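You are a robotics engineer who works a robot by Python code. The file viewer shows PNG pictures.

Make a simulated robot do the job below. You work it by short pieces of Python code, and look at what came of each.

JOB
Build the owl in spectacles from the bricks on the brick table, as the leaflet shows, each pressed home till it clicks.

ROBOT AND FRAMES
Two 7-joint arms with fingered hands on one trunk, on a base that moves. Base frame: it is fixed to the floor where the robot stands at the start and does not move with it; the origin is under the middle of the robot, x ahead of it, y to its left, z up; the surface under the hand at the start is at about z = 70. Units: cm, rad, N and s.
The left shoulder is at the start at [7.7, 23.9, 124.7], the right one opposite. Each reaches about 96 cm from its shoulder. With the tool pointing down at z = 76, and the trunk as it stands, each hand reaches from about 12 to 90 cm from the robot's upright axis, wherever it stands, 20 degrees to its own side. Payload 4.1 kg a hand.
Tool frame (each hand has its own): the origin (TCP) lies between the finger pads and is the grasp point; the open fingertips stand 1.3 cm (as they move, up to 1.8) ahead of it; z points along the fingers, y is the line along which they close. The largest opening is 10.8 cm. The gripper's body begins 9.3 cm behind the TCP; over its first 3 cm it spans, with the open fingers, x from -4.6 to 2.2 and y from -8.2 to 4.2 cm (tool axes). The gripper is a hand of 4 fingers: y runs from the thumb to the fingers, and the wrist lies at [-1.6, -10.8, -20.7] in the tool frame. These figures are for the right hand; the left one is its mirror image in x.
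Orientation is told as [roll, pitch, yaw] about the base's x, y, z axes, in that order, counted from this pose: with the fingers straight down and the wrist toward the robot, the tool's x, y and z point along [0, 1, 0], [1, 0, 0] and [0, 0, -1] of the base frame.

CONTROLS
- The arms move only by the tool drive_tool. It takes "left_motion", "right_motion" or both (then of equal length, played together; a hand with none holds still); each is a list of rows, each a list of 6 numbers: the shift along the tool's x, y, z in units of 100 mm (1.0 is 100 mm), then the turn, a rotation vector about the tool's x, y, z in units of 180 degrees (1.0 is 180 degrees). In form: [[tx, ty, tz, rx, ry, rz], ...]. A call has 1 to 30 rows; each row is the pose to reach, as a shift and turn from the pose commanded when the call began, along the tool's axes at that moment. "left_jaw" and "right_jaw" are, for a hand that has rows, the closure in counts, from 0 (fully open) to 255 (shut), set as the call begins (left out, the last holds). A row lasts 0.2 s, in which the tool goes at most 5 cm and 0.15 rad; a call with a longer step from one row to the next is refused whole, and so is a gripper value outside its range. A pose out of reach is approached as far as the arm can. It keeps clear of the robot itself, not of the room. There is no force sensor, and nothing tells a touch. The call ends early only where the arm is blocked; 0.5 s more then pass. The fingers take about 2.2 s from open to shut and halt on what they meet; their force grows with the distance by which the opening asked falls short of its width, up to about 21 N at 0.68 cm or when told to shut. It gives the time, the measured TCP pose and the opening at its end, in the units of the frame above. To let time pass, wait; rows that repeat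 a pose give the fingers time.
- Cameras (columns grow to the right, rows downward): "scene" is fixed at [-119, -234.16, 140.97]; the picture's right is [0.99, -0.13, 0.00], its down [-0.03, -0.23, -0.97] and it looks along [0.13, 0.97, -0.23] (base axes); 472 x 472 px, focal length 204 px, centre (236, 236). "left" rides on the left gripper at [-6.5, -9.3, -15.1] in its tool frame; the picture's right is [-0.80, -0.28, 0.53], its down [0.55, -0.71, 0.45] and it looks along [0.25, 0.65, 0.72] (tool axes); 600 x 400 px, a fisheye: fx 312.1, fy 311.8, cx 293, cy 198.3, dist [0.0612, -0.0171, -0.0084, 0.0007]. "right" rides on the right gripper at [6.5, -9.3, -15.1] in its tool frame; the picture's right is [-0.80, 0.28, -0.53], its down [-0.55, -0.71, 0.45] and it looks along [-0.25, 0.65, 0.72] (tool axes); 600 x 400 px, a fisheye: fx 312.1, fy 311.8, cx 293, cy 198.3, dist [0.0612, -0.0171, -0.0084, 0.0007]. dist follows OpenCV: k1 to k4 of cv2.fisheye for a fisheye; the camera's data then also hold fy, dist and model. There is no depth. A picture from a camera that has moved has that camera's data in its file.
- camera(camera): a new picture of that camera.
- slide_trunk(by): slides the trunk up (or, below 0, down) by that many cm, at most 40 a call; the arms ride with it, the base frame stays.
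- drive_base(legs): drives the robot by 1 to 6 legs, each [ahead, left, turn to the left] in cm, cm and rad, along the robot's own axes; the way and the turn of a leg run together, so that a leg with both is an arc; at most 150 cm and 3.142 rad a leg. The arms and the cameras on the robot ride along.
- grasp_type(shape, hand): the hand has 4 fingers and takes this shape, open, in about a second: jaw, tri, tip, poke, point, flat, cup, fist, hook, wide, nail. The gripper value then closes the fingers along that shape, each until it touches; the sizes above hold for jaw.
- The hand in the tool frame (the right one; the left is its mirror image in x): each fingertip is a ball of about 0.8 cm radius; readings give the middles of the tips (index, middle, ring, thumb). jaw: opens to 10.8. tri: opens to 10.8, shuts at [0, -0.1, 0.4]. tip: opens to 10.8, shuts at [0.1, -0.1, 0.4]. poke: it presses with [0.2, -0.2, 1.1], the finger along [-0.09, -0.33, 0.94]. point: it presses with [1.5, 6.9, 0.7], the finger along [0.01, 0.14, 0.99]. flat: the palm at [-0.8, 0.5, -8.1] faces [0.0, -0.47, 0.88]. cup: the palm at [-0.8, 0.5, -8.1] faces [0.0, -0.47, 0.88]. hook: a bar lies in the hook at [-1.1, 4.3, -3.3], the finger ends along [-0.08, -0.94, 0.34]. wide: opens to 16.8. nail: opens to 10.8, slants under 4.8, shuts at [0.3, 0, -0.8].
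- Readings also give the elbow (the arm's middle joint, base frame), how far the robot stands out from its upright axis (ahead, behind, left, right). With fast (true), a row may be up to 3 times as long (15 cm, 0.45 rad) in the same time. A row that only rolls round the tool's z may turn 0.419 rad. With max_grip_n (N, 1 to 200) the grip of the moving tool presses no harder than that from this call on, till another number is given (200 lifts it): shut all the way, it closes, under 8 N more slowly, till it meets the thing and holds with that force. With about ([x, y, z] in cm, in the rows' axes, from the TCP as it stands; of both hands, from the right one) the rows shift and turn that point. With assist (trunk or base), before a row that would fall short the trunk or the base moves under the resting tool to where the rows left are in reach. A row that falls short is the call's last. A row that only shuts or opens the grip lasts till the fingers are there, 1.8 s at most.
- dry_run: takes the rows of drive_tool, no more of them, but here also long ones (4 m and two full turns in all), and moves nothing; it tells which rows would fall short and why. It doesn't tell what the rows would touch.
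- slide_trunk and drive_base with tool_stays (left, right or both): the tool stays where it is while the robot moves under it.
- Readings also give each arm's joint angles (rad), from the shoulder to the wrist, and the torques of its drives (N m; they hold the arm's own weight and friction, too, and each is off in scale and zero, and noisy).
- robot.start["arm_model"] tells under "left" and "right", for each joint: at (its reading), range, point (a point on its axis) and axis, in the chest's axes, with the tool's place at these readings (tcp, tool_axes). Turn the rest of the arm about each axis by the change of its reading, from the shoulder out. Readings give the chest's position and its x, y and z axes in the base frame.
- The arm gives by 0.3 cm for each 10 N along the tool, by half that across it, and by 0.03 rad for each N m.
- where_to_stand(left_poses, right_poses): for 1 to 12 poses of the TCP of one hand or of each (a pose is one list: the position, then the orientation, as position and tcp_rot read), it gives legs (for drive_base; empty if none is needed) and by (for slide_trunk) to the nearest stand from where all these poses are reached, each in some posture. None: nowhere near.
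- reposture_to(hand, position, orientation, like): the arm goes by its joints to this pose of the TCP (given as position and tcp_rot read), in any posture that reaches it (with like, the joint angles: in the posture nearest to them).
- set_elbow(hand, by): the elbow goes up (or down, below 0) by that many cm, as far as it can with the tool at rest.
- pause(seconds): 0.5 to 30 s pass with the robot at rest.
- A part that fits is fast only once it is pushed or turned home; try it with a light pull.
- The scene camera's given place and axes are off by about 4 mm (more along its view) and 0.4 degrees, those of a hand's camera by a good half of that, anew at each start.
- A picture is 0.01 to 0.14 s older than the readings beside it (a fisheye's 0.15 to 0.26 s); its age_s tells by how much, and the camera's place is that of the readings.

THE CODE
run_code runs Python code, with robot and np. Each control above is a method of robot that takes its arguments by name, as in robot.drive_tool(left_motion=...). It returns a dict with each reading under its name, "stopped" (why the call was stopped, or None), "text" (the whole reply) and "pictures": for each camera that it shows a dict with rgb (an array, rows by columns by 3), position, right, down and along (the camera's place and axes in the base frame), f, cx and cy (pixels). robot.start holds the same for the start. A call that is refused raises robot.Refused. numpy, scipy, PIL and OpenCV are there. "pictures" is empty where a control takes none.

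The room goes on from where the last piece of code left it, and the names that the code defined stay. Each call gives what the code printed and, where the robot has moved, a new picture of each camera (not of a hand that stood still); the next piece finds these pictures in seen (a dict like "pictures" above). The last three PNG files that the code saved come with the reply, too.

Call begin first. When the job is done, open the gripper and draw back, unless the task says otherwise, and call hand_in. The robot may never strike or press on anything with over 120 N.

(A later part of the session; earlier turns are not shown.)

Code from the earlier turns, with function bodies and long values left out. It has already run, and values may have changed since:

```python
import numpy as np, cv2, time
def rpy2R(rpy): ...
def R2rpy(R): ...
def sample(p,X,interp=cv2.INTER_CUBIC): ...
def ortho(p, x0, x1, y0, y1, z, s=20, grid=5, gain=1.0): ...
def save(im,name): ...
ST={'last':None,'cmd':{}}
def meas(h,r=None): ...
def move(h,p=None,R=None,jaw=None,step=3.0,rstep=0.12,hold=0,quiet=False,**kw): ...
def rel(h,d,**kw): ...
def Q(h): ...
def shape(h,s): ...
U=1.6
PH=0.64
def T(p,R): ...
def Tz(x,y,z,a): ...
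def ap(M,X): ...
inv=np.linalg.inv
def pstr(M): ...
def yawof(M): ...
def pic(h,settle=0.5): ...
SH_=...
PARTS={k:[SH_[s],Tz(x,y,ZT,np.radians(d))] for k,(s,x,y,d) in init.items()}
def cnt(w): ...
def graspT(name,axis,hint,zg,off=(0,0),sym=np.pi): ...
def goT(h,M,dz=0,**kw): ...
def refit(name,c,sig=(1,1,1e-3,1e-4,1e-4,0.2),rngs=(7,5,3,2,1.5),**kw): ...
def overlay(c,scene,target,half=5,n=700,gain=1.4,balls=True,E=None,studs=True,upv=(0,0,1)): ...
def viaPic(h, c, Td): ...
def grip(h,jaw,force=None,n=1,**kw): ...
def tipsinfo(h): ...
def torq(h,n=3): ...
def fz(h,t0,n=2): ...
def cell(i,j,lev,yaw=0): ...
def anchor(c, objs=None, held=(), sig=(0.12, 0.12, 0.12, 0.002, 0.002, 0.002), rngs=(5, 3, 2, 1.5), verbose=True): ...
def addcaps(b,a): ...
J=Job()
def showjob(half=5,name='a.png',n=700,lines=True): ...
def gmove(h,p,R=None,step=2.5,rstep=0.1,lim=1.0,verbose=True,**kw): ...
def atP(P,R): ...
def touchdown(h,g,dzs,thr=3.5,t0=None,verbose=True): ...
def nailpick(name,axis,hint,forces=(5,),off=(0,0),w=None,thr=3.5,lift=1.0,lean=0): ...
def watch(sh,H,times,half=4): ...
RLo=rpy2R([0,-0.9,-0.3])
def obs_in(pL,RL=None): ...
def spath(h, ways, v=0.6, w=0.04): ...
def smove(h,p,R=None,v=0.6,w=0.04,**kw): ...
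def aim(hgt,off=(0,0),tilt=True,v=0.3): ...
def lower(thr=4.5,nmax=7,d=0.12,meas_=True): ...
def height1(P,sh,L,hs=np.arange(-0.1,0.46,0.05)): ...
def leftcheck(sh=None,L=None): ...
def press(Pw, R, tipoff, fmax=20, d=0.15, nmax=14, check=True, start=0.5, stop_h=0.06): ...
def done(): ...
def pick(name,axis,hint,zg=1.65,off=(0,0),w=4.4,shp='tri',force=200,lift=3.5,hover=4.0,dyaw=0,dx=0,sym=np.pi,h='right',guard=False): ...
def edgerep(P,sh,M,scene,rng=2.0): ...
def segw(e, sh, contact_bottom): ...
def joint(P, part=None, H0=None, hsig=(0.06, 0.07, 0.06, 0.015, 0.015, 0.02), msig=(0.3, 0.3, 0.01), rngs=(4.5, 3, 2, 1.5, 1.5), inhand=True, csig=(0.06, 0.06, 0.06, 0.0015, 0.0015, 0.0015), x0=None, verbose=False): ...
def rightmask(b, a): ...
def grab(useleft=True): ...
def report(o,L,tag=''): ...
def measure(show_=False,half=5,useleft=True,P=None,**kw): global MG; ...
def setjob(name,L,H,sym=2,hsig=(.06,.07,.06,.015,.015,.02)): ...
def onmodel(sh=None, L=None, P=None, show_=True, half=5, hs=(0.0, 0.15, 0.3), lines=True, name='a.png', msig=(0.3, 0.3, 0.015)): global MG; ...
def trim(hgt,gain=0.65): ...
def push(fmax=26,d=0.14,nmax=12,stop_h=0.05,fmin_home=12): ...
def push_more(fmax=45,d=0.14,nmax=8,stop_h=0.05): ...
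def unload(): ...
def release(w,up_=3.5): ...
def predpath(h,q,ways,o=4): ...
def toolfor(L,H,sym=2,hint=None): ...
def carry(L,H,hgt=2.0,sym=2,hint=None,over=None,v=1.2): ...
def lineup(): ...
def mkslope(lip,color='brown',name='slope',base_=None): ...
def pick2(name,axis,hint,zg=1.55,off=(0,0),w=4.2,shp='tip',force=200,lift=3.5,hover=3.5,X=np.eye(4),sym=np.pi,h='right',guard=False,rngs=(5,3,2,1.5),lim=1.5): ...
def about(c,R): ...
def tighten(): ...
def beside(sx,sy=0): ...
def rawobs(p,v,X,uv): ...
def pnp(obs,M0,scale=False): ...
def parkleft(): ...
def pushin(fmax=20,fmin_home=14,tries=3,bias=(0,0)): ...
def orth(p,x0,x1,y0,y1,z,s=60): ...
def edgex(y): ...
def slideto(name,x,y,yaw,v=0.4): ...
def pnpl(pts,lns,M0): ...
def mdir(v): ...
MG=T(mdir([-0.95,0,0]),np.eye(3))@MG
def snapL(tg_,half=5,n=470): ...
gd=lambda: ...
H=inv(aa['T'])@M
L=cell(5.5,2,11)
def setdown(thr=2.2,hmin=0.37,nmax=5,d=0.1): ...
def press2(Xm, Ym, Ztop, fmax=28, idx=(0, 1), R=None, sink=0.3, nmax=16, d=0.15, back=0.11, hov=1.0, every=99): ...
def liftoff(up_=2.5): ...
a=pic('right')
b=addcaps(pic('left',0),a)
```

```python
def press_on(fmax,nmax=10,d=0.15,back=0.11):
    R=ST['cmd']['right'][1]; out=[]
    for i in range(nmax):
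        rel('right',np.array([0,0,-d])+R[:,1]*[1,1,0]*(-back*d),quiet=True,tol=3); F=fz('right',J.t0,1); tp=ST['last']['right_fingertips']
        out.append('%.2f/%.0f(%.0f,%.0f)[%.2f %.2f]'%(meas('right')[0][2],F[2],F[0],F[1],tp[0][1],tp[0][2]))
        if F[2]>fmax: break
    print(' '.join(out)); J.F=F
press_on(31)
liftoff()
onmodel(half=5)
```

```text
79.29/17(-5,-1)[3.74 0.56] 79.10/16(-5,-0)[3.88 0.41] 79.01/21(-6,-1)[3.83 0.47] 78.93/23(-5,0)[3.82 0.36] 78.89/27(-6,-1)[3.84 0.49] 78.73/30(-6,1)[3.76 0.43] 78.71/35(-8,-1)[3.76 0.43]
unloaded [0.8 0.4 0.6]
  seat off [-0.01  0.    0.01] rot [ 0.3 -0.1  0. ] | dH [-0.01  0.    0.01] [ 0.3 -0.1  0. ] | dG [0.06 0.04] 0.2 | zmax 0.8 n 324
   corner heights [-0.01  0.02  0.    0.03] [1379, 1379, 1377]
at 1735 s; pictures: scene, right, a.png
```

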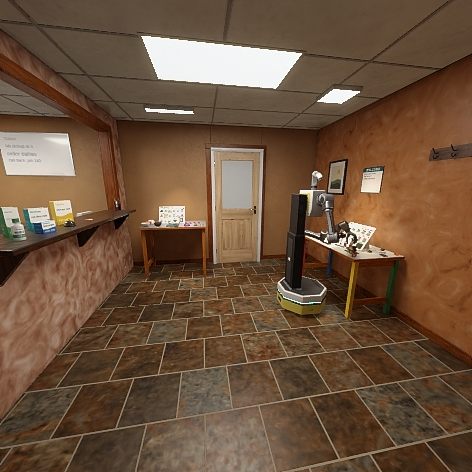

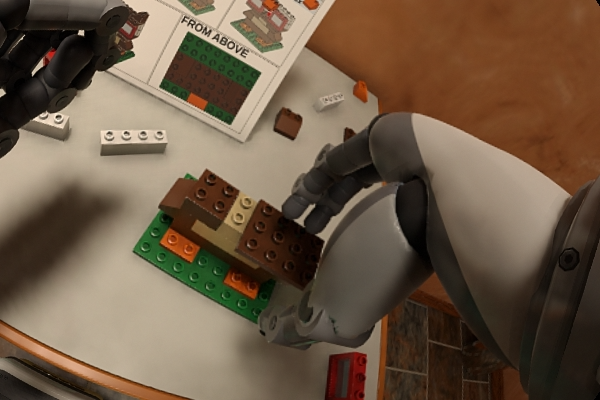

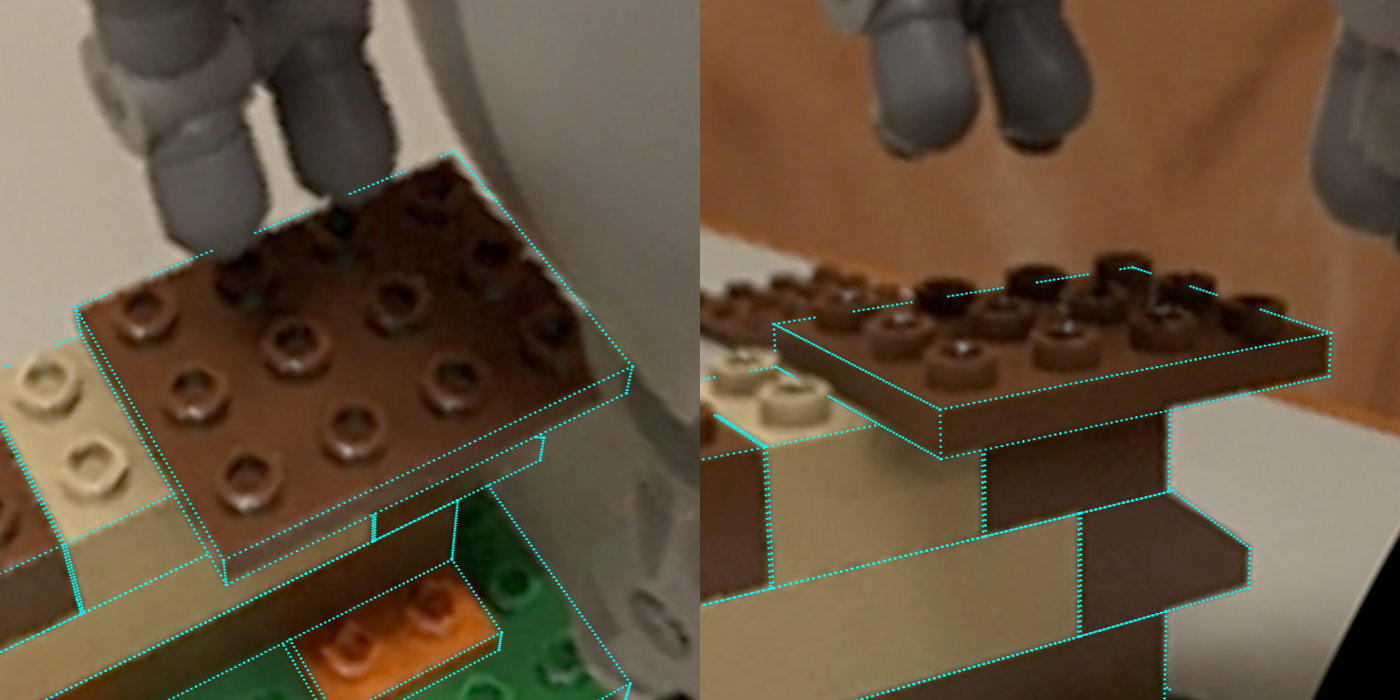

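```python
done()
move('left',[34,-8,87],RLo,quiet=True)
smove('right',[44,-44,82],v=1.3)
g=graspT('pB','y',0.0,1.36); print(pstr(g),R2rpy(g[:3,:3]))
predpath('right',Q('right'),[([58,-48,78],0.0),(g[:3,3]+[0,0,2.5],g[:3,:3]),(g[:3,3],g[:3,:3]),([65,-57,70.7],0.0)],o=3.5)
gmove('right',[58,-48,78],[0,0,0.0],lim=2)
gmove('right',g[:3,3]+[0,0,2.7],g[:3,:3],lim=2)
a=pic('right'); refit('pB',a,rngs=(4,3,2,1.5))
def edgeprof(p,axis,cs,lo,hi):
    ss=np.arange(lo,hi,0.05)
    for c_ in cs:
        X=np.c_[np.full_like(ss,c_),ss,np.full_like(ss,70)] if axis=='y' else np.c_[ss,np.full_like(ss,c_),np.full_like(ss,70)]
        c=np.array(sample(p,X[None]))[0].astype(float); orange=(c[:,0]>1.35*c[:,1])&(c[:,0]>2.2*c[:,2])&(c[:,0]>90)
        print(c_,'orange',ss[orange][[0,-1]].round(2) if orange.any() else None)
save(np.array(ortho(a,50,72,-60,-44,70,s=45,grid=2,gain=1.5)),'a.png')
```

```text
[65.142 -49.380 71.360 | 180.0 0.0 91.40] [0.         0.         0.02445744]
[ 58 -48  78] [ 0.4   0.57 -0.59  1.5   0.3  -1.01  0.69] 0.0 [13.1 21.1 22.4 91.2]
[ 65.1 -49.4  73.9] [ 0.58  0.48 -0.64  1.06  0.42 -0.77  0.55] 0.0 [10.5 18.7 15.2 88.5]
[ 65.1 -49.4  71.4] [ 0.59  0.44 -0.66  0.96  0.42 -0.69  0.53] 0.0 [ 9.9 18.6 15.2 86. ]
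[ 65.  -57.   70.7] [ 0.61  0.52 -0.65  0.86  0.58 -0.61  0.4 ] 0.0 [16.6 25.7 15.6 85.8]
right [ 57.96 -47.99  78.1 ] [ 0.391  0.567 -0.59   1.527  0.291 -1.025  0.695] [12.8 21.2 23.6 91.3]
right [ 64.98 -49.35  74.17] [ 0.564  0.485 -0.628  1.115  0.401 -0.801  0.557] [10.7 18.7 16.6 89.2]
fit [65.135 -49.416 70.000 | 0.0 -0.0 91.27] n 164 med 0.20 sd [0.007 0.007 0.001 0.    0.    0.003]
at 1747 s; pictures: scene, right, left, a.png
```

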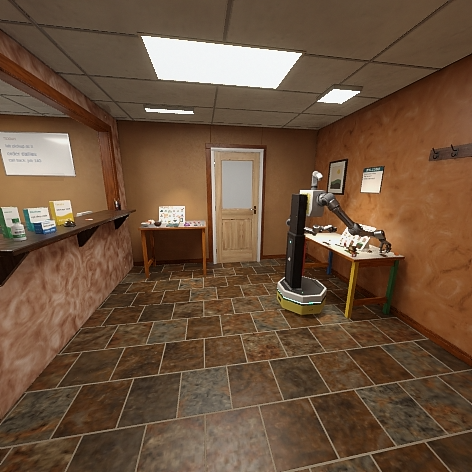

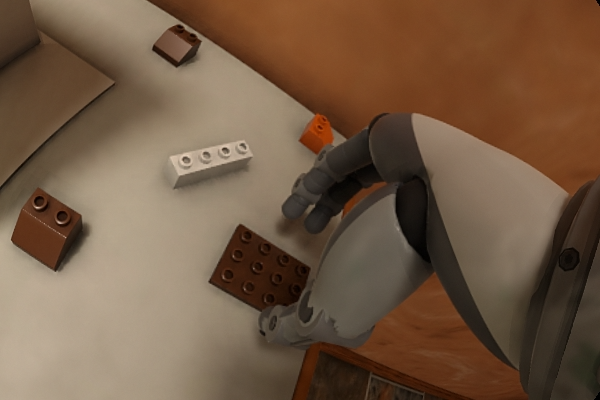

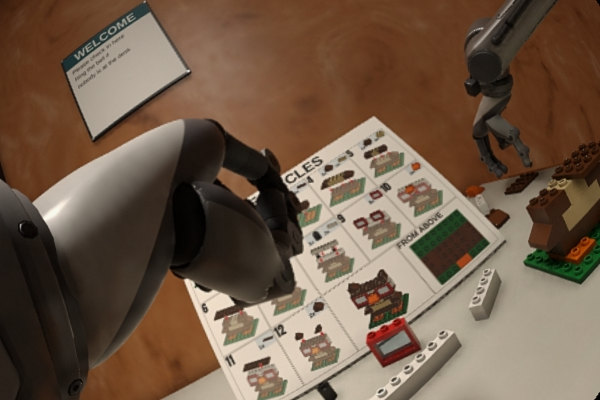

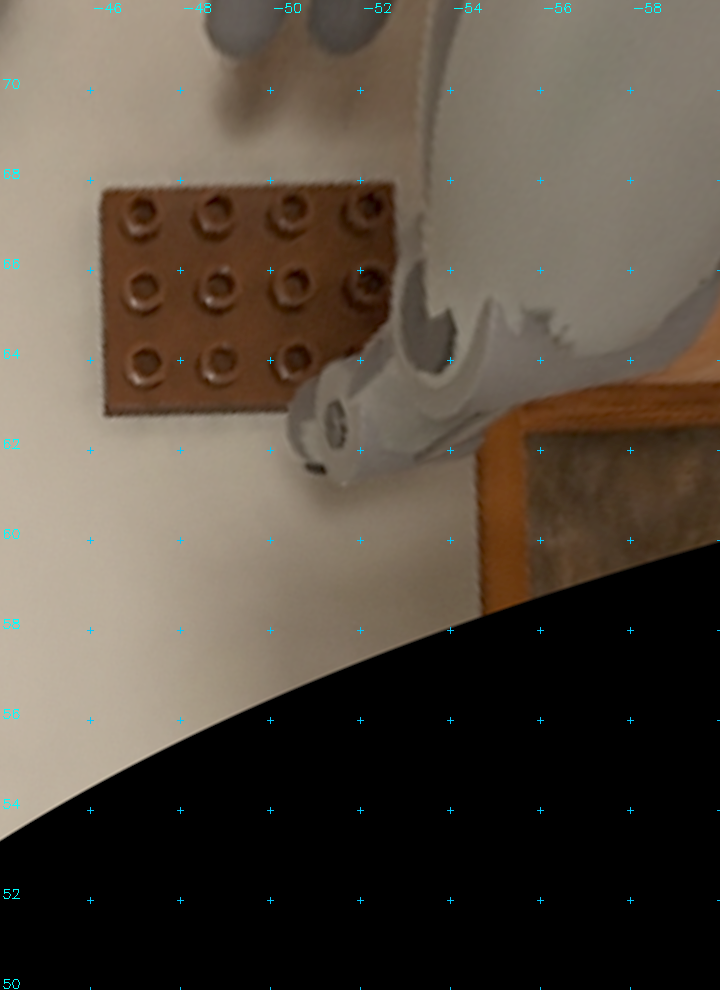

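```python
edgeprof(a,'y',[59.5,60.5,61.5],-58,-53)
def edgey(x): return -55.7+0.033*(x-61)
def draggrip(name,hint,off=(0,0),w=6.0):
    gd=lambda: graspT(name,'y',hint,1.36,off=off)
    a=pic('right'); refit(name,a,rngs=(4,3,2,1.5)); g=viaPic('right',a,gd())
    smove('right',g[:3,3]+[0,0,0.4],g[:3,:3],v=0.6)
    dz,t0=touchdown('right',g,np.arange(0.2,-0.4,-0.1),thr=2.5); goT('right',g,dz+0.04,quiet=True)
    grip('right',255,force=4,n=3); tipsinfo('right')
    b=pic('right'); refit(name,b,rngs=(4,3,2,1.5)); return b
b=draggrip('pB',0.0)
b=slideto('pB',65.2,-52.8,np.radians(91.9))
save(overlay(b,[tuple(PARTS['pB'])],PARTS['pB'][1][:3,3],6,800,gain=1.8),'a.png')
```

```text
59.5 orange None
60.5 orange None
61.5 orange None
fit [65.106 -49.448 70.000 | 0.0 -0.0 91.28] n 164 med 0.20 sd [0.008 0.007 0.001 0.    0.    0.003]
touch 0.20:71.42/0.2 0.10:71.43/0.4 0.00:71.35/2.8
w 3.83 [[0.98, 2.59, 0.34], [-0.86, 2.63, 0.36], [-2.71, -0.67, -6.46], [-0.19, -2.89, 0.36]]
fit [65.056 -49.338 70.000 | 0.0 -0.0 92.32] n 100 med 0.10 sd [0.01  0.006 0.001 0.    0.    0.004]
fit [65.364 -52.664 70.000 | 0.0 0.0 94.09] n 103 med 0.08 sd [0.009 0.006 0.001 0.    0.    0.004]
w 3.78 [[0.91, 2.3, 0.35], [-0.88, 2.4, 0.21], [-2.78, -0.67, -6.68], [-0.2, -2.71, 0.1]]
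at 1758 s; pictures: scene, right, a.png
```

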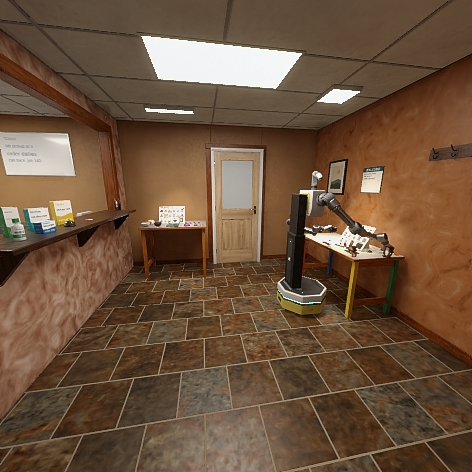

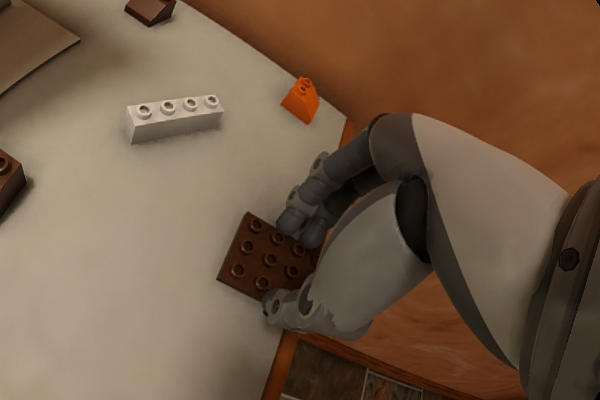

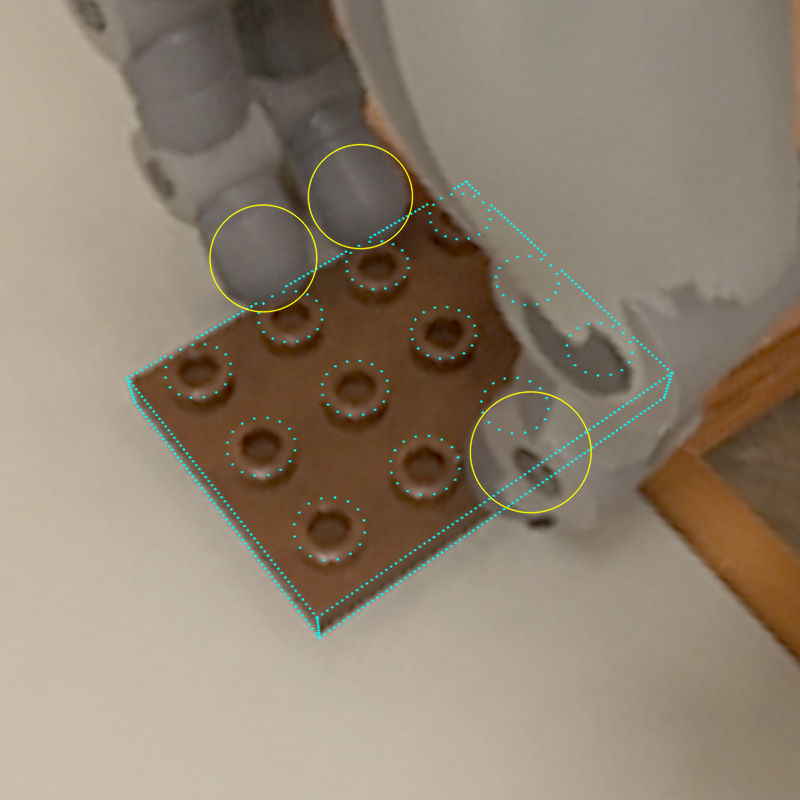

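```python
b=slideto('pB',65.3,-54.3,np.radians(91.9),v=0.25)
grip('right',cnt(6.2),force=200,n=3)
smove('right',[65.3,-56.6,74.3],rpy2R([0,0,np.radians(-0.3)]),v=0.5)
shape('right','tip'); grip('right',cnt(5.9),force=200,n=2); tipsinfo('right')
a=pic('right'); refit('pB',a,rngs=(3,2,1.5,1.5)); print('edge',edgey(65.3))
save(np.hstack([overlay(a,[tuple(PARTS['pB'])],PARTS['pB'][1][:3,3],6,720,gain=1.8),np.array(ortho(a,57,73,-62,-46,70,s=45,grid=2,gain=1.8))]),'a.png')
```

```text
fit [65.301 -54.272 70.000 | 0.0 0.0 92.44] n 108 med 0.12 sd [0.01  0.006 0.001 0.    0.    0.004]
w 3.49 [[0.91, 2.3, 0.35], [-1.03, 2.36, 0.42], [-2.78, -0.67, -6.68], [-0.23, -2.63, 0.3]]
w 6.04 [[-0.04, 3.7, 0.45], [-1.05, -0.36, -5.12], [-2.76, -0.78, -6.01], [-0.43, -3.65, 0.32]]
fit [65.265 -54.296 70.000 | 0.0 -0.0 92.58] n 214 med 0.16 sd [0.006 0.006 0.001 0.    0.    0.003]
edge -55.5581
at 1768 s; pictures: scene, right, a.png
```

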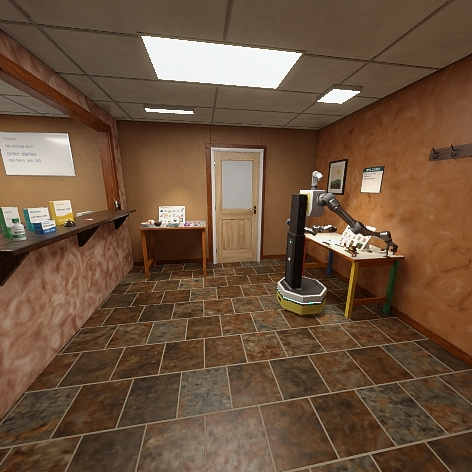

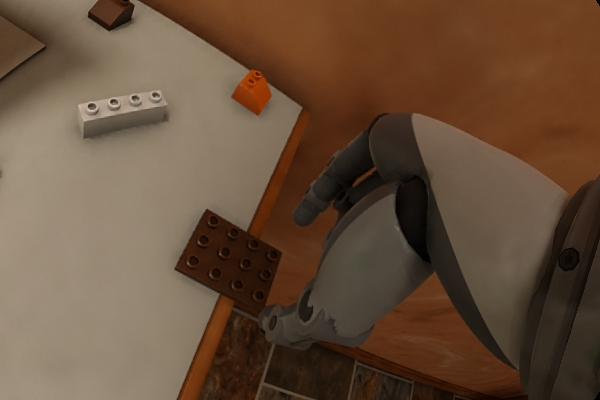

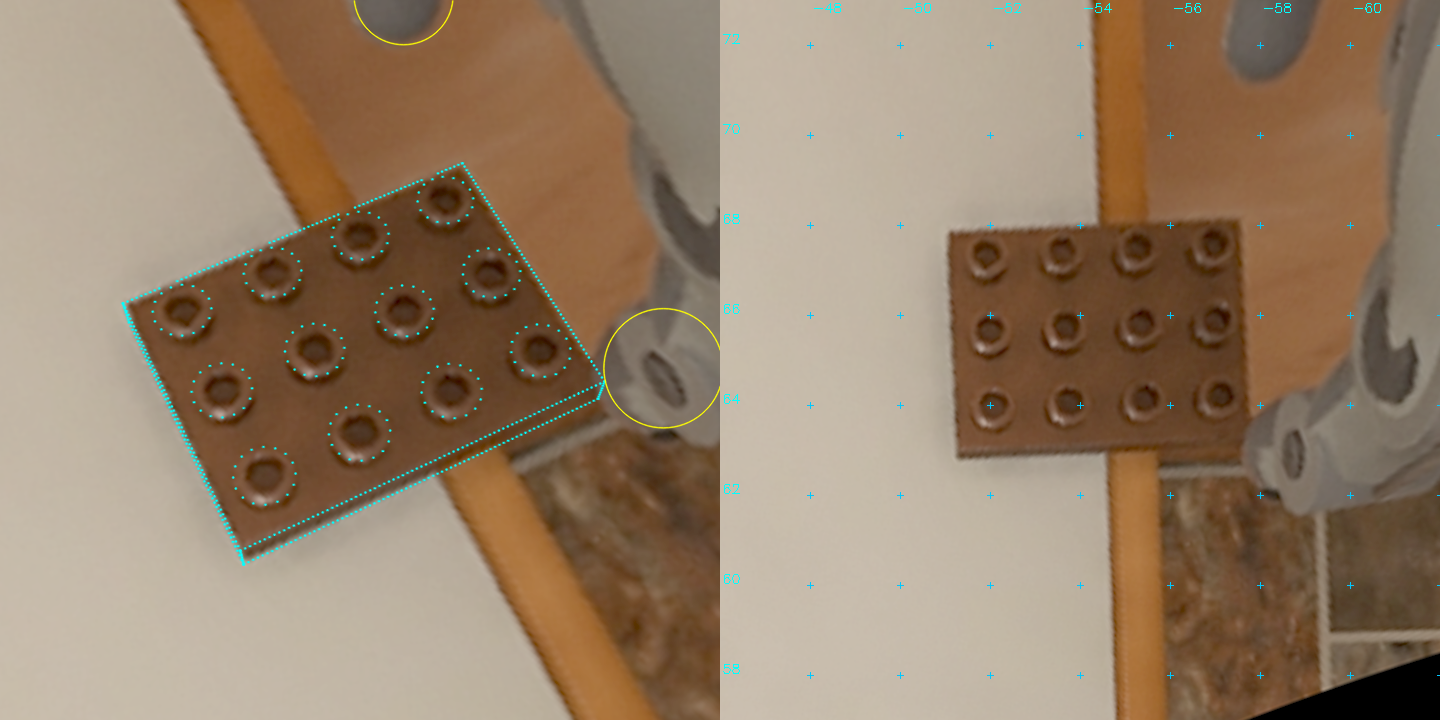

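```python
Pp=PARTS['pB'][1]; xc=ap(Pp,np.array([-2.3,0,0]))[0]
gd=T([xc+0.05,-56.52,70.78],rpy2R([0,0,yawof(Pp)-np.radians(92.8)])); g=viaPic('right',a,gd)
smove('right',g[:3,3]+[0,0,1.0],g[:3,:3],v=0.5); b=pic('right'); g=viaPic('right',b,gd); print(meas('right')[0])
dz,t0=touchdown('right',g,[0.7,0.45,0.2,0.0],thr=3.0)
b=pic('right'); e=gd[:3,3]-b['T'][:3,3]; print('err',e.round(2))
if np.abs(e).max()>0.12: rel('right',e*0.8,quiet=True); b=pic('right'); print('err',(gd[:3,3]-b['T'][:3,3]).round(2))
refit('pB',b,rngs=(2,1.5,1.5)); H=inv(b['T'])@PARTS['pB'][1]; print(pstr(H))
grip('right',255,force=3,n=3); tipsinfo('right')
grip('right',255,force=8,n=3); tipsinfo('right')
smove('right',ST['cmd']['right'][0]+[0,0.4,0.4],v=0.15)
c2=pic('right'); tipsinfo('right')
save(np.hstack([overlay(c,[(SH_['p34'],c['T']@H)],(c['T']@H)[:3,3],6,700,gain=2) for c in (b,c2)]),'a.png')
```

```text
[ 65.41 -56.36  71.67]
touch 0.70:71.71/0.5 0.45:71.38/1.0 0.20:71.09/0.1 0.00:70.92/0.7
err [ 0.03  0.23 -0.16]
err [-0.04 -0.1  -0.  ]
fit [65.249 -54.272 70.000 | 0.0 -0.0 92.66] n 213 med 0.15 sd [0.005 0.005 0.001 0.    0.    0.002]
[2.153 -0.225 0.778 | -179.9 0.1 -2.92]
w 4.45 [[0.0, 2.72, 0.38], [-0.99, -0.39, -5.72], [-2.73, -0.76, -6.49], [-0.27, -3.15, 0.36]]
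w 4.23 [[0.0, 2.72, 0.38], [-1.0, -0.25, -6.3], [-2.63, -0.53, -6.97], [-0.31, -3.11, 0.27]]
w 4.22 [[0.0, 2.72, 0.38], [-1.0, -0.25, -6.3], [-2.69, -0.47, -7.17], [-0.31, -3.11, 0.27]]
at 1781 s; pictures: scene, right, a.png
```

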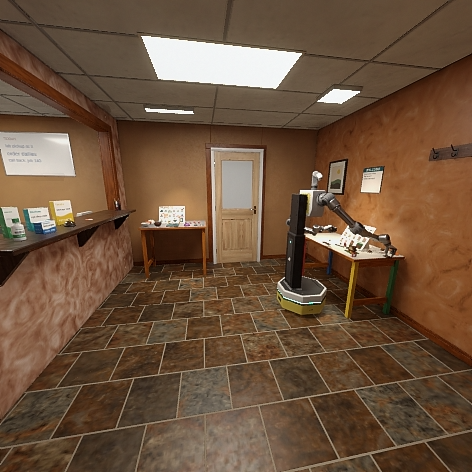

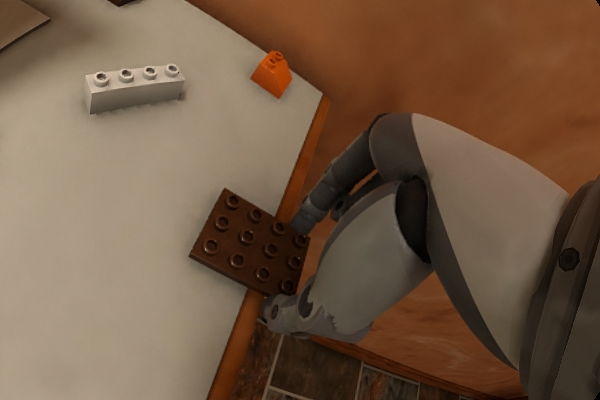

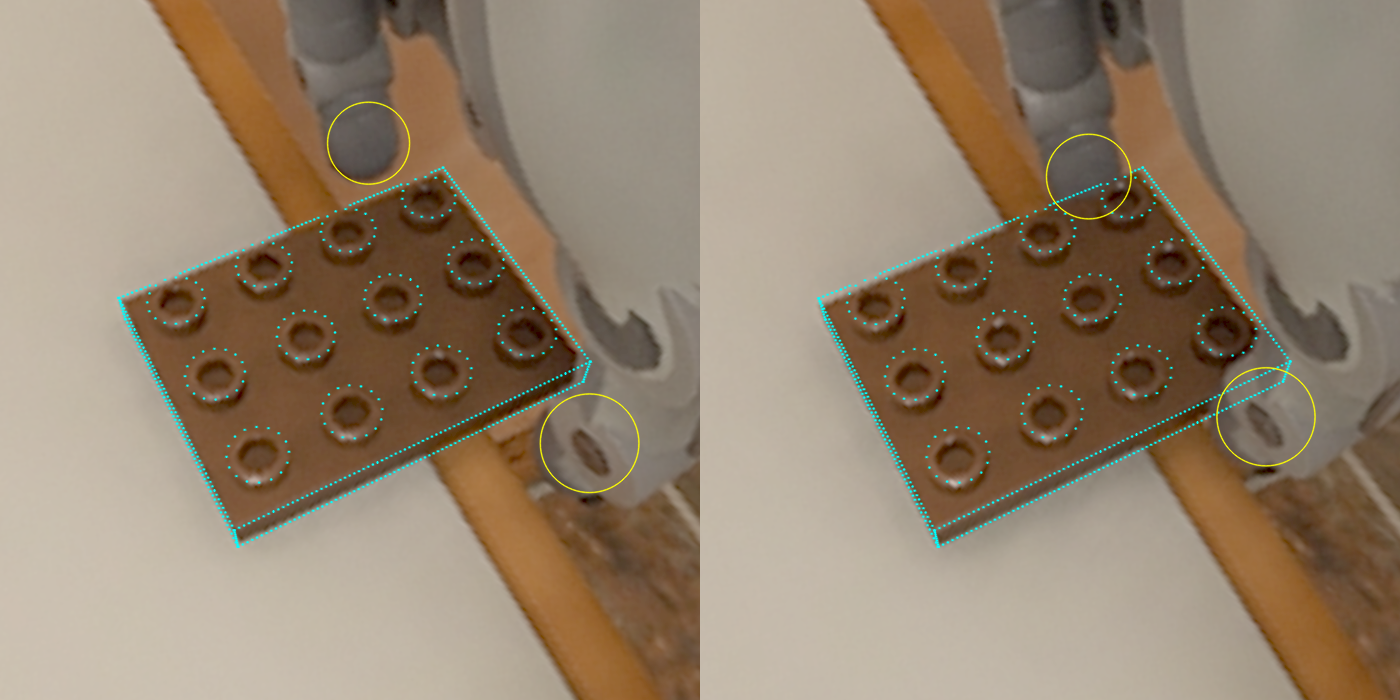

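```python
smove('right',[65,-52,72.2],v=0.4)
smove('right',[52,-50,73.0],v=0.7); tipsinfo('right')
smove('right',[44,-49,80.5],v=0.7); tipsinfo('right')
L=cell(1.5,2,11)
carry(Tz(-0.4,0,0,0)@L,H,hgt=1.7,sym=2,over=2.6,v=0.7)
obs_in([38,-17,83])
setjob('pB',L,H,sym=2,hsig=(0.08,0.08,0.08,0.02,0.05,0.03))
measure(True,6); tipsinfo('right')
```

```text
w 4.17 [[0.0, 2.69, 0.4], [-1.0, -0.25, -6.3], [-2.69, -0.47, -7.17], [-0.31, -3.11, 0.27]]
w 4.17 [[0.0, 2.69, 0.4], [-1.0, -0.25, -6.3], [-2.69, -0.47, -7.17], [-0.31, -3.11, 0.27]]
right [ 38.82 -32.48  79.62] [ 0.079  0.328 -0.789  1.998 -0.269 -1.477  1.025]
left [ 38.12 -17.34  82.59] [-0.136  0.323 -0.778  1.656 -1.834 -0.49   2.03 ] [-6.29, 14.89, 92.11] [16.2 20.4 45.5 77. ]
   off [-0.36 -0.15  1.68] rot [-0.8 -3.1  0.5] | dH [ 0.   -0.01  0.13] [ 0.5 -2.9 -0.2] | dG [ 0.08 -0.02] 0.1 | zmax 1.0 n 269
w 4.17 [[0.0, 2.69, 0.4], [-1.0, -0.25, -6.3], [-2.69, -0.47, -7.17], [-0.31, -3.11, 0.27]]
at 1800 s; pictures: scene, right, left, a.png
```

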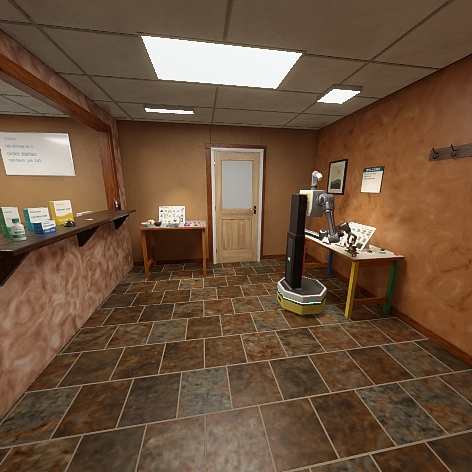

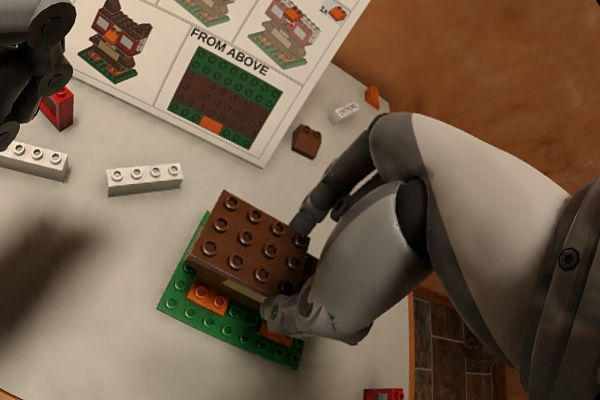

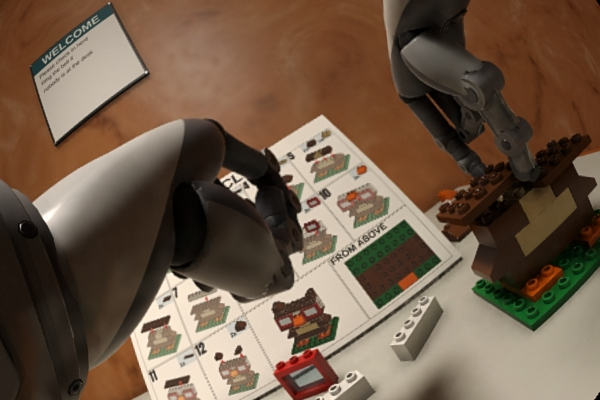

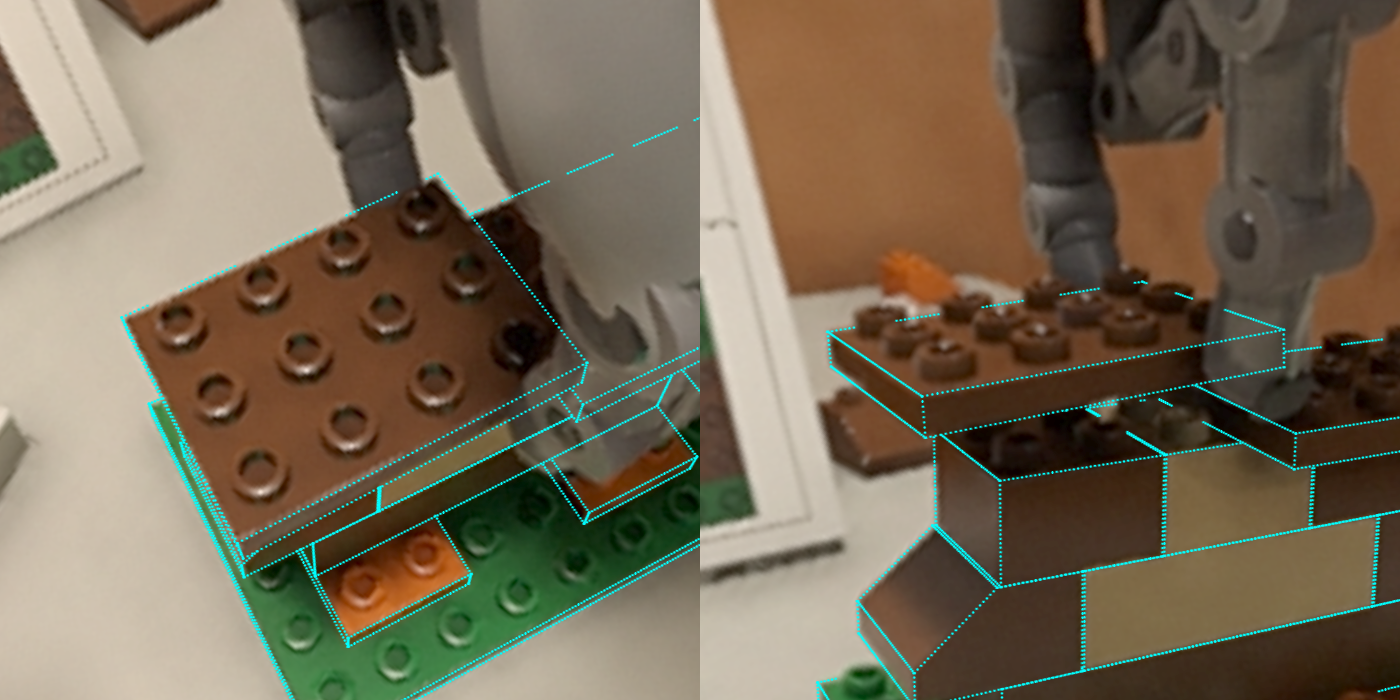

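```python
J.H0=J.H; J.hsig=(0.04,0.04,0.05,0.012,0.025,0.012)
aim(1.0,off=(-0.2,0)); measure(); aim(0.6,off=(-0.14,0)); measure()
for i in range(4):
    e=J.err[:2]-[-0.04,0]
    if np.abs(e).max()>0.055 or J.err[2]>0.58: aim(0.5,off=np.array([-0.04,0])+0.25*e); measure()
setdown(thr=2.0)
showjob(5)
```

```text
off [-0.21 -0.04  0.94] rot [ 0.  -0.3 -0.3] | dH [0. 0. 0.] [ 0.  -0.4  0.1] | dG [-0.03  0.03] -0.1 | zmax 1.1 n 256
   off [-0.12  0.03  0.61] rot [ 0.2 -0.3 -0.3] | dH [-0.    0.01  0.03] [-0.1 -0.4  0.2] | dG [ 0.05 -0.01] -0.0 | zmax 1.2 n 294
   off [-0.14 -0.01  0.52] rot [0.1 0.2 0. ] | dH [0.02 0.   0.02] [-0.  -0.5  0.3] | dG [-0.07 -0.05] -0.0 | zmax 0.6 n 296
   off [0.01 0.07 0.47] rot [0.2 0.2 0.1] | dH [0.01 0.01 0.03] [-0.  -0.4  0.2] | dG [-0.01  0.06] 0.0 | zmax 1.1 n 333
   off [-0.06 -0.01  0.48] rot [-0.5 -0.5  0.1] | dH [-0.01  0.01  0.02] [-0.1 -0.6  0.2] | dG [ 0.04 -0.03] -0.0 | zmax 0.8 n 267
F [0.  0.2 0. ]   off [ 0.01 -0.02  0.4 ] rot [-0.5  0.   0.3] | dH [-0.01  0.02  0.01] [-0.  -0.1 -0.1] | dG [-0.01 -0.06] -0.0 | zmax 0.5 n 259
F [-1.  -0.1  1.4]   off [ 0.01 -0.01  0.39] rot [-0.5  0.5  0. ] | dH [ 0.01 -0.01 -0.01] [-0.1  0.3  0.3] | dG [-0.02  0.  ] -0.0 | zmax 1.0 n 268
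F [ 0.1 -0.2  2.5]   off [0.01 0.   0.39] rot [-0.5  1.  -0. ] | dH [ 0.01  0.03 -0.03] [-0.   0.8  0.3] | dG [-0.05  0.04] 0.1 | zmax 0.8 n 277
at 1817 s; pictures: scene, right, a.png
```

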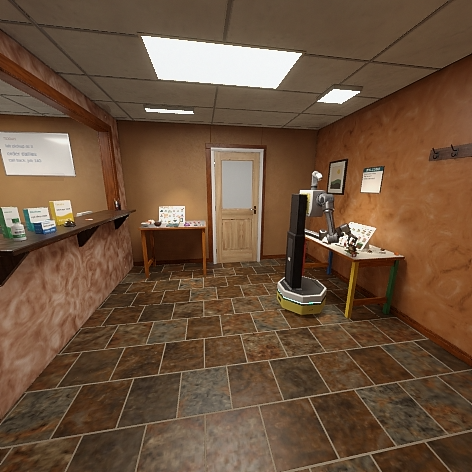

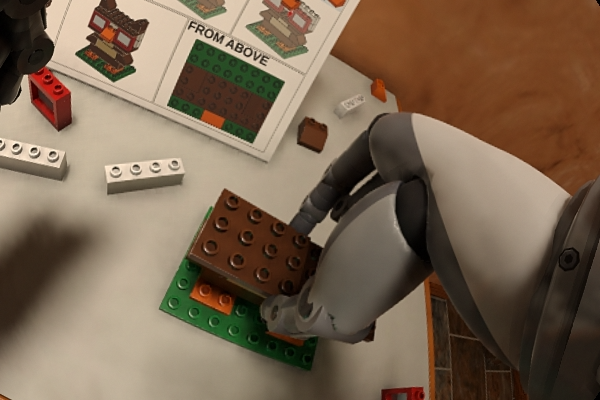

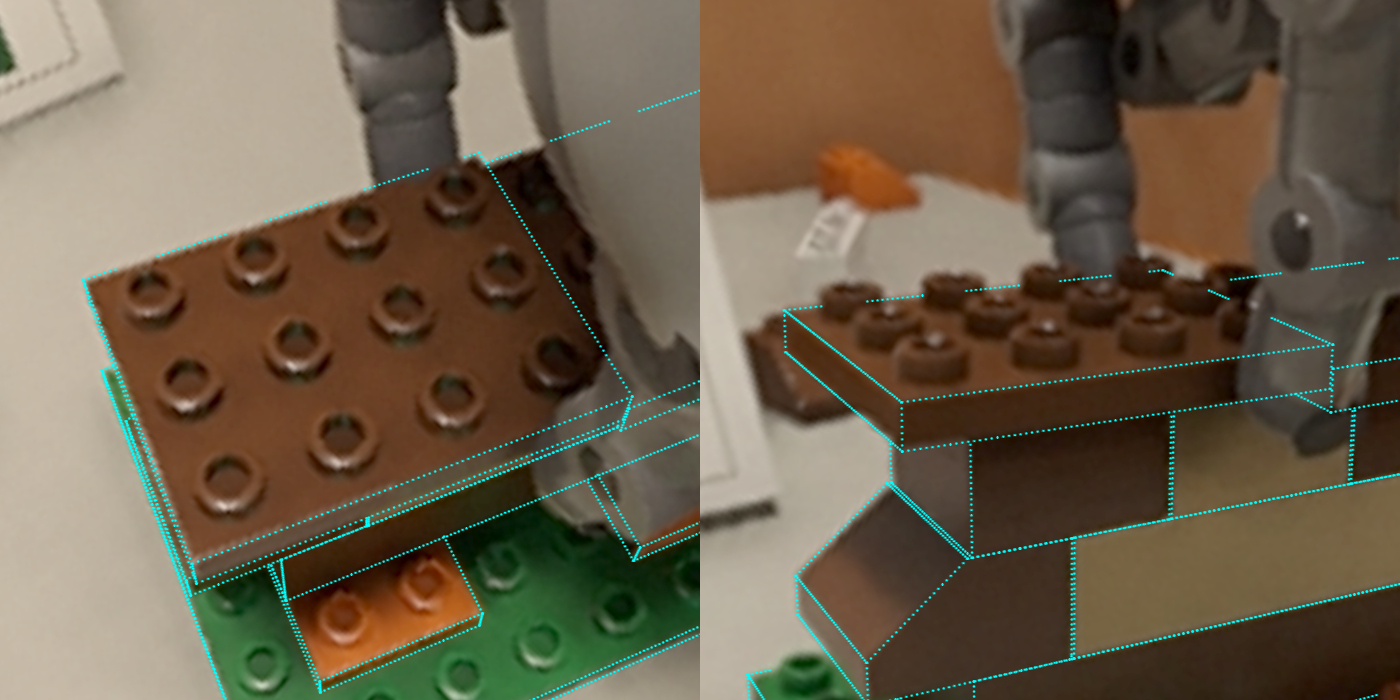

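```python
grip('right',cnt(6.0),force=200,n=3); smove('right',ST['cmd']['right'][0]+[0,0,3.0],v=0.6)
o=onmodel(half=5,show_=False); print(o if not isinstance(o,(dict,list,tuple)) else type(o))
```

```text
seat off [ 0.   -0.    0.39] rot [-0.4  1.1 -0. ] | dH [ 0.   -0.    0.09] [-0.4  1.1 -0. ] | dG [-0.02  0.02] 0.0 | zmax 0.5 n 344
   corner heights [0.31 0.34 0.43 0.46] [1028, 1031, 1034]
[0.31030907 0.34056668 0.43379684 0.46405445]
at 1821 s; pictures: scene, right
```

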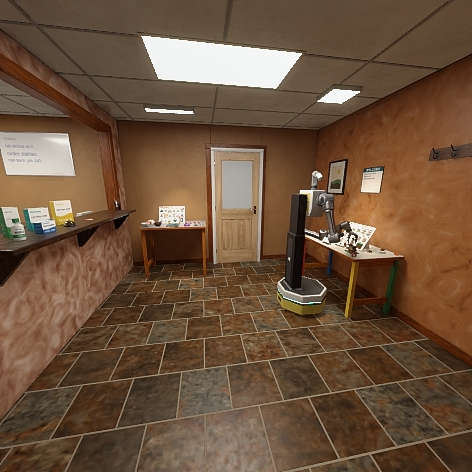

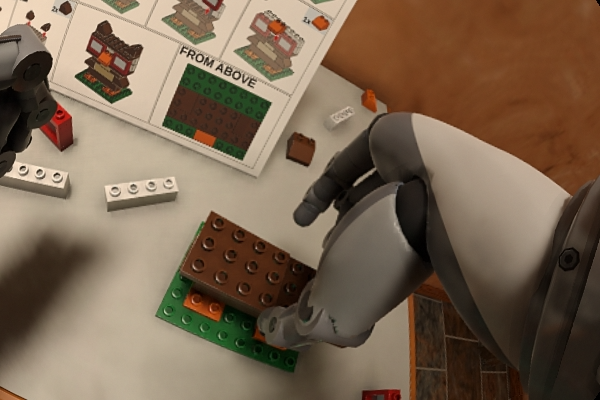

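```python
move('left',[38,-13.5,83],RLo,quiet=True,step=1.5)
shape('right','tri'); grip('right',cnt(6.0),force=200,n=2)
press2((2-3.5)*U,0.0,11*PH+0.64+0.37+0.4,fmax=21)
o=onmodel(half=5)
```

```text
tips [[-3.41, -0.0, 9.49], [-1.56, -0.02, 9.4]]
79.58/-0(-0,-0) 79.39/0(-0,0) 79.33/0(-0,-1) 79.32/4(-1,-0) 79.27/6(-2,-1) 79.23/9(-1,-1) 79.16/12(-3,-0) 79.19/18(-4,-1) 79.18/19(-4,-2) 79.14/21(-6,-1)
  seat off [ 0.   -0.    0.24] rot [-2.2  0.7  0. ] | dH [ 0.   -0.   -0.06] [-2.2  0.7  0. ] | dG [0.09 0.05] -0.3 | zmax 0.4 n 286
   corner heights [0.11 0.29 0.18 0.37] [990, 993, 994]
at 1841 s; pictures: scene, right, left, a.png
```

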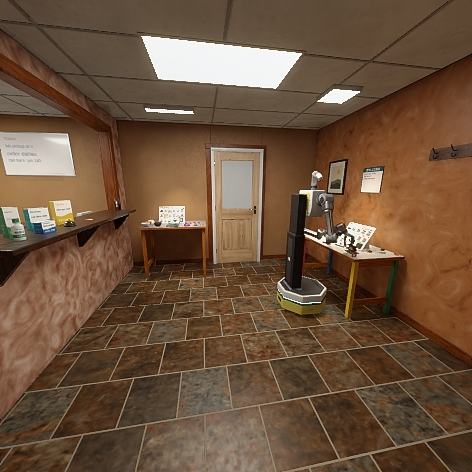

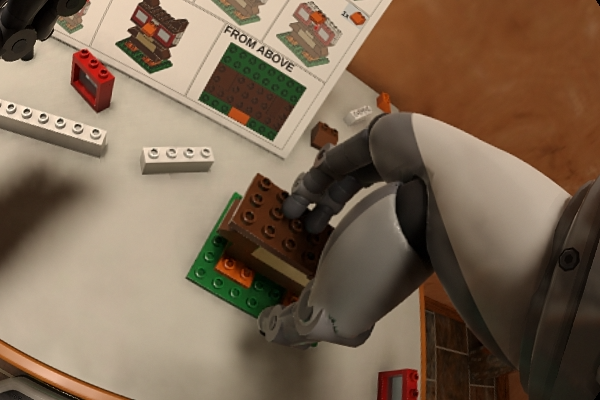

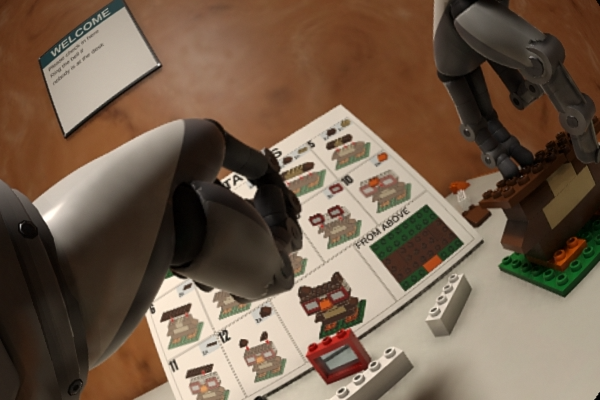

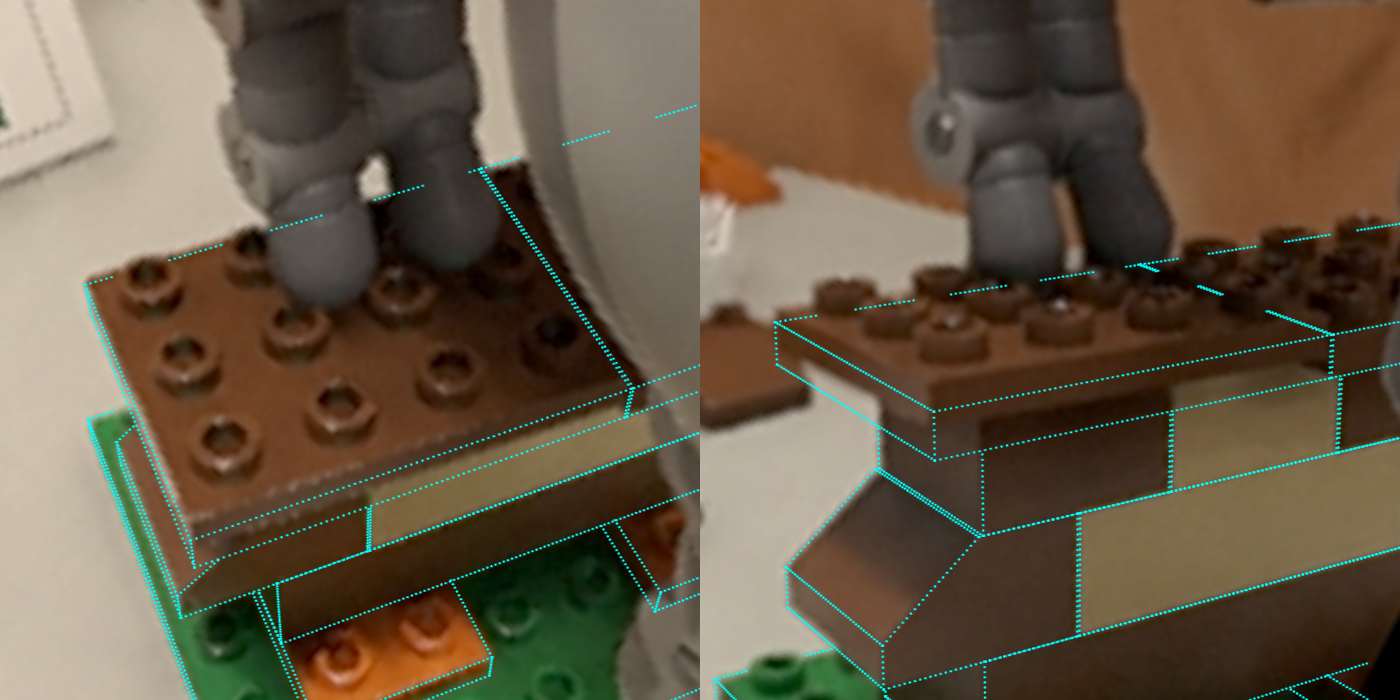

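```python
press_on(33,back=0.15)
liftoff()
o=onmodel(half=5)
```

```text
78.88/23(-6,-1)[3.85 0.54] 78.83/25(-5,-1)[3.73 0.39] 78.87/28(-6,-1)[3.87 0.43] 78.88/32(-7,-1)[3.65 0.37] 78.85/37(-8,-2)[3.72 0.45]
unloaded [-0.7 -0.2  1.2]
  seat off [-0.   -0.   -0.01] rot [ 0.2 -0.1  0. ] | dH [-0.   -0.   -0.16] [ 0.2 -0.1  0. ] | dG [-0.1  -0.04] 0.3 | zmax 1.3 n 366
   corner heights [ 0.01 -0.01 -0.01 -0.02] [1068, 1069, 1066]
at 1853 s; pictures: scene, right, a.png
```

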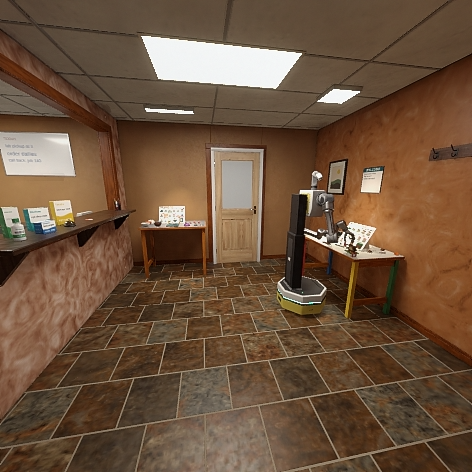

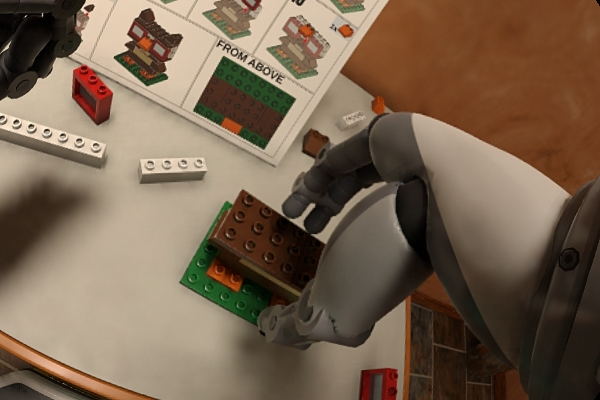

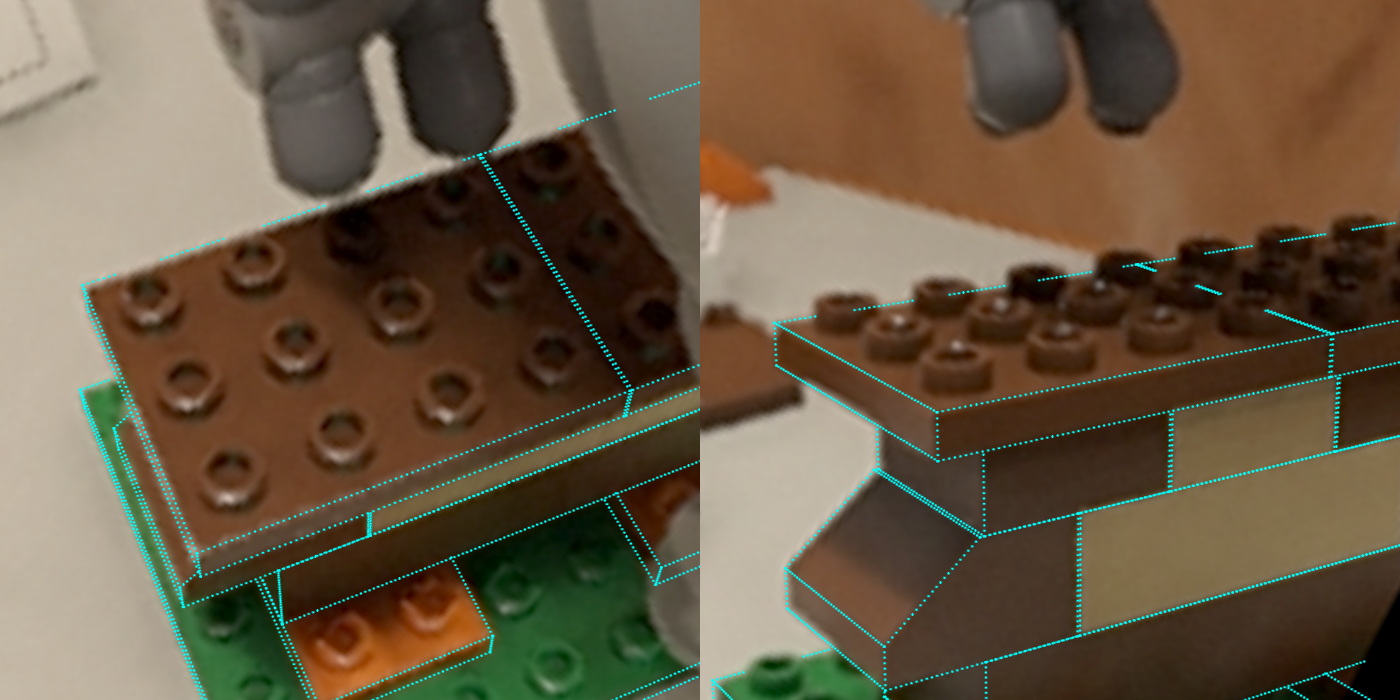

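```python
done(); parkleft()
smove('right',ST['cmd']['right'][0]+[0,0,1.5],v=1)
move('right',[38,-14,82],[0,0,0.25],quiet=True); print(Q('right'))
H=pick2('w18','y',0.25,zg=1.85,w=3.0,shp='tri',force=200,hover=4.5,guard=True,lift=4.5); print(pstr(H),Q('right'))
a=pic('right'); save(np.hstack([overlay(ST['hoverpic'],[tuple(PARTS['w18'])],PARTS['w18'][1][:3,3],8,700),overlay(a,[(SH_['w18'],a['T']@H)],a['T'][:3,3],8,700)]),'b.png')
```

```text
left [-0.822  1.145 -0.11   2.232 -0.389 -0.414  1.391]
[ 0.311  0.166 -1.054  1.88  -0.166 -1.475  0.934]
right [40.53 -9.67 76.4 ] [ 0.361  0.079 -1.086  1.597 -0.182 -1.3    0.995] [ 8.6 16.  40.2 86.2]
fit [40.871 -9.688 70.000 | 0.0 0.0 -75.15] n 207 med 0.19 sd [0.008 0.009 0.001 0.    0.    0.002]
right [40.8  -9.78 71.74] [ 0.339  0.07  -1.098  1.457 -0.225 -1.157  1.042] [ 6.2 17.4 39.8 84.4]
grasp err [0.1  0.12 0.05]
w 0.82 [[0.95, 1.13, 0.43], [-0.76, 1.08, 0.39], [-2.71, -0.57, -6.98], [-0.01, -1.48, 0.25]]
[0.085 -0.188 1.806 | 179.6 0.1 179.76] [ 0.36   0.082 -1.08   1.592 -0.187 -1.283  0.998]
at 1874 s; pictures: scene, right, left, b.png
```

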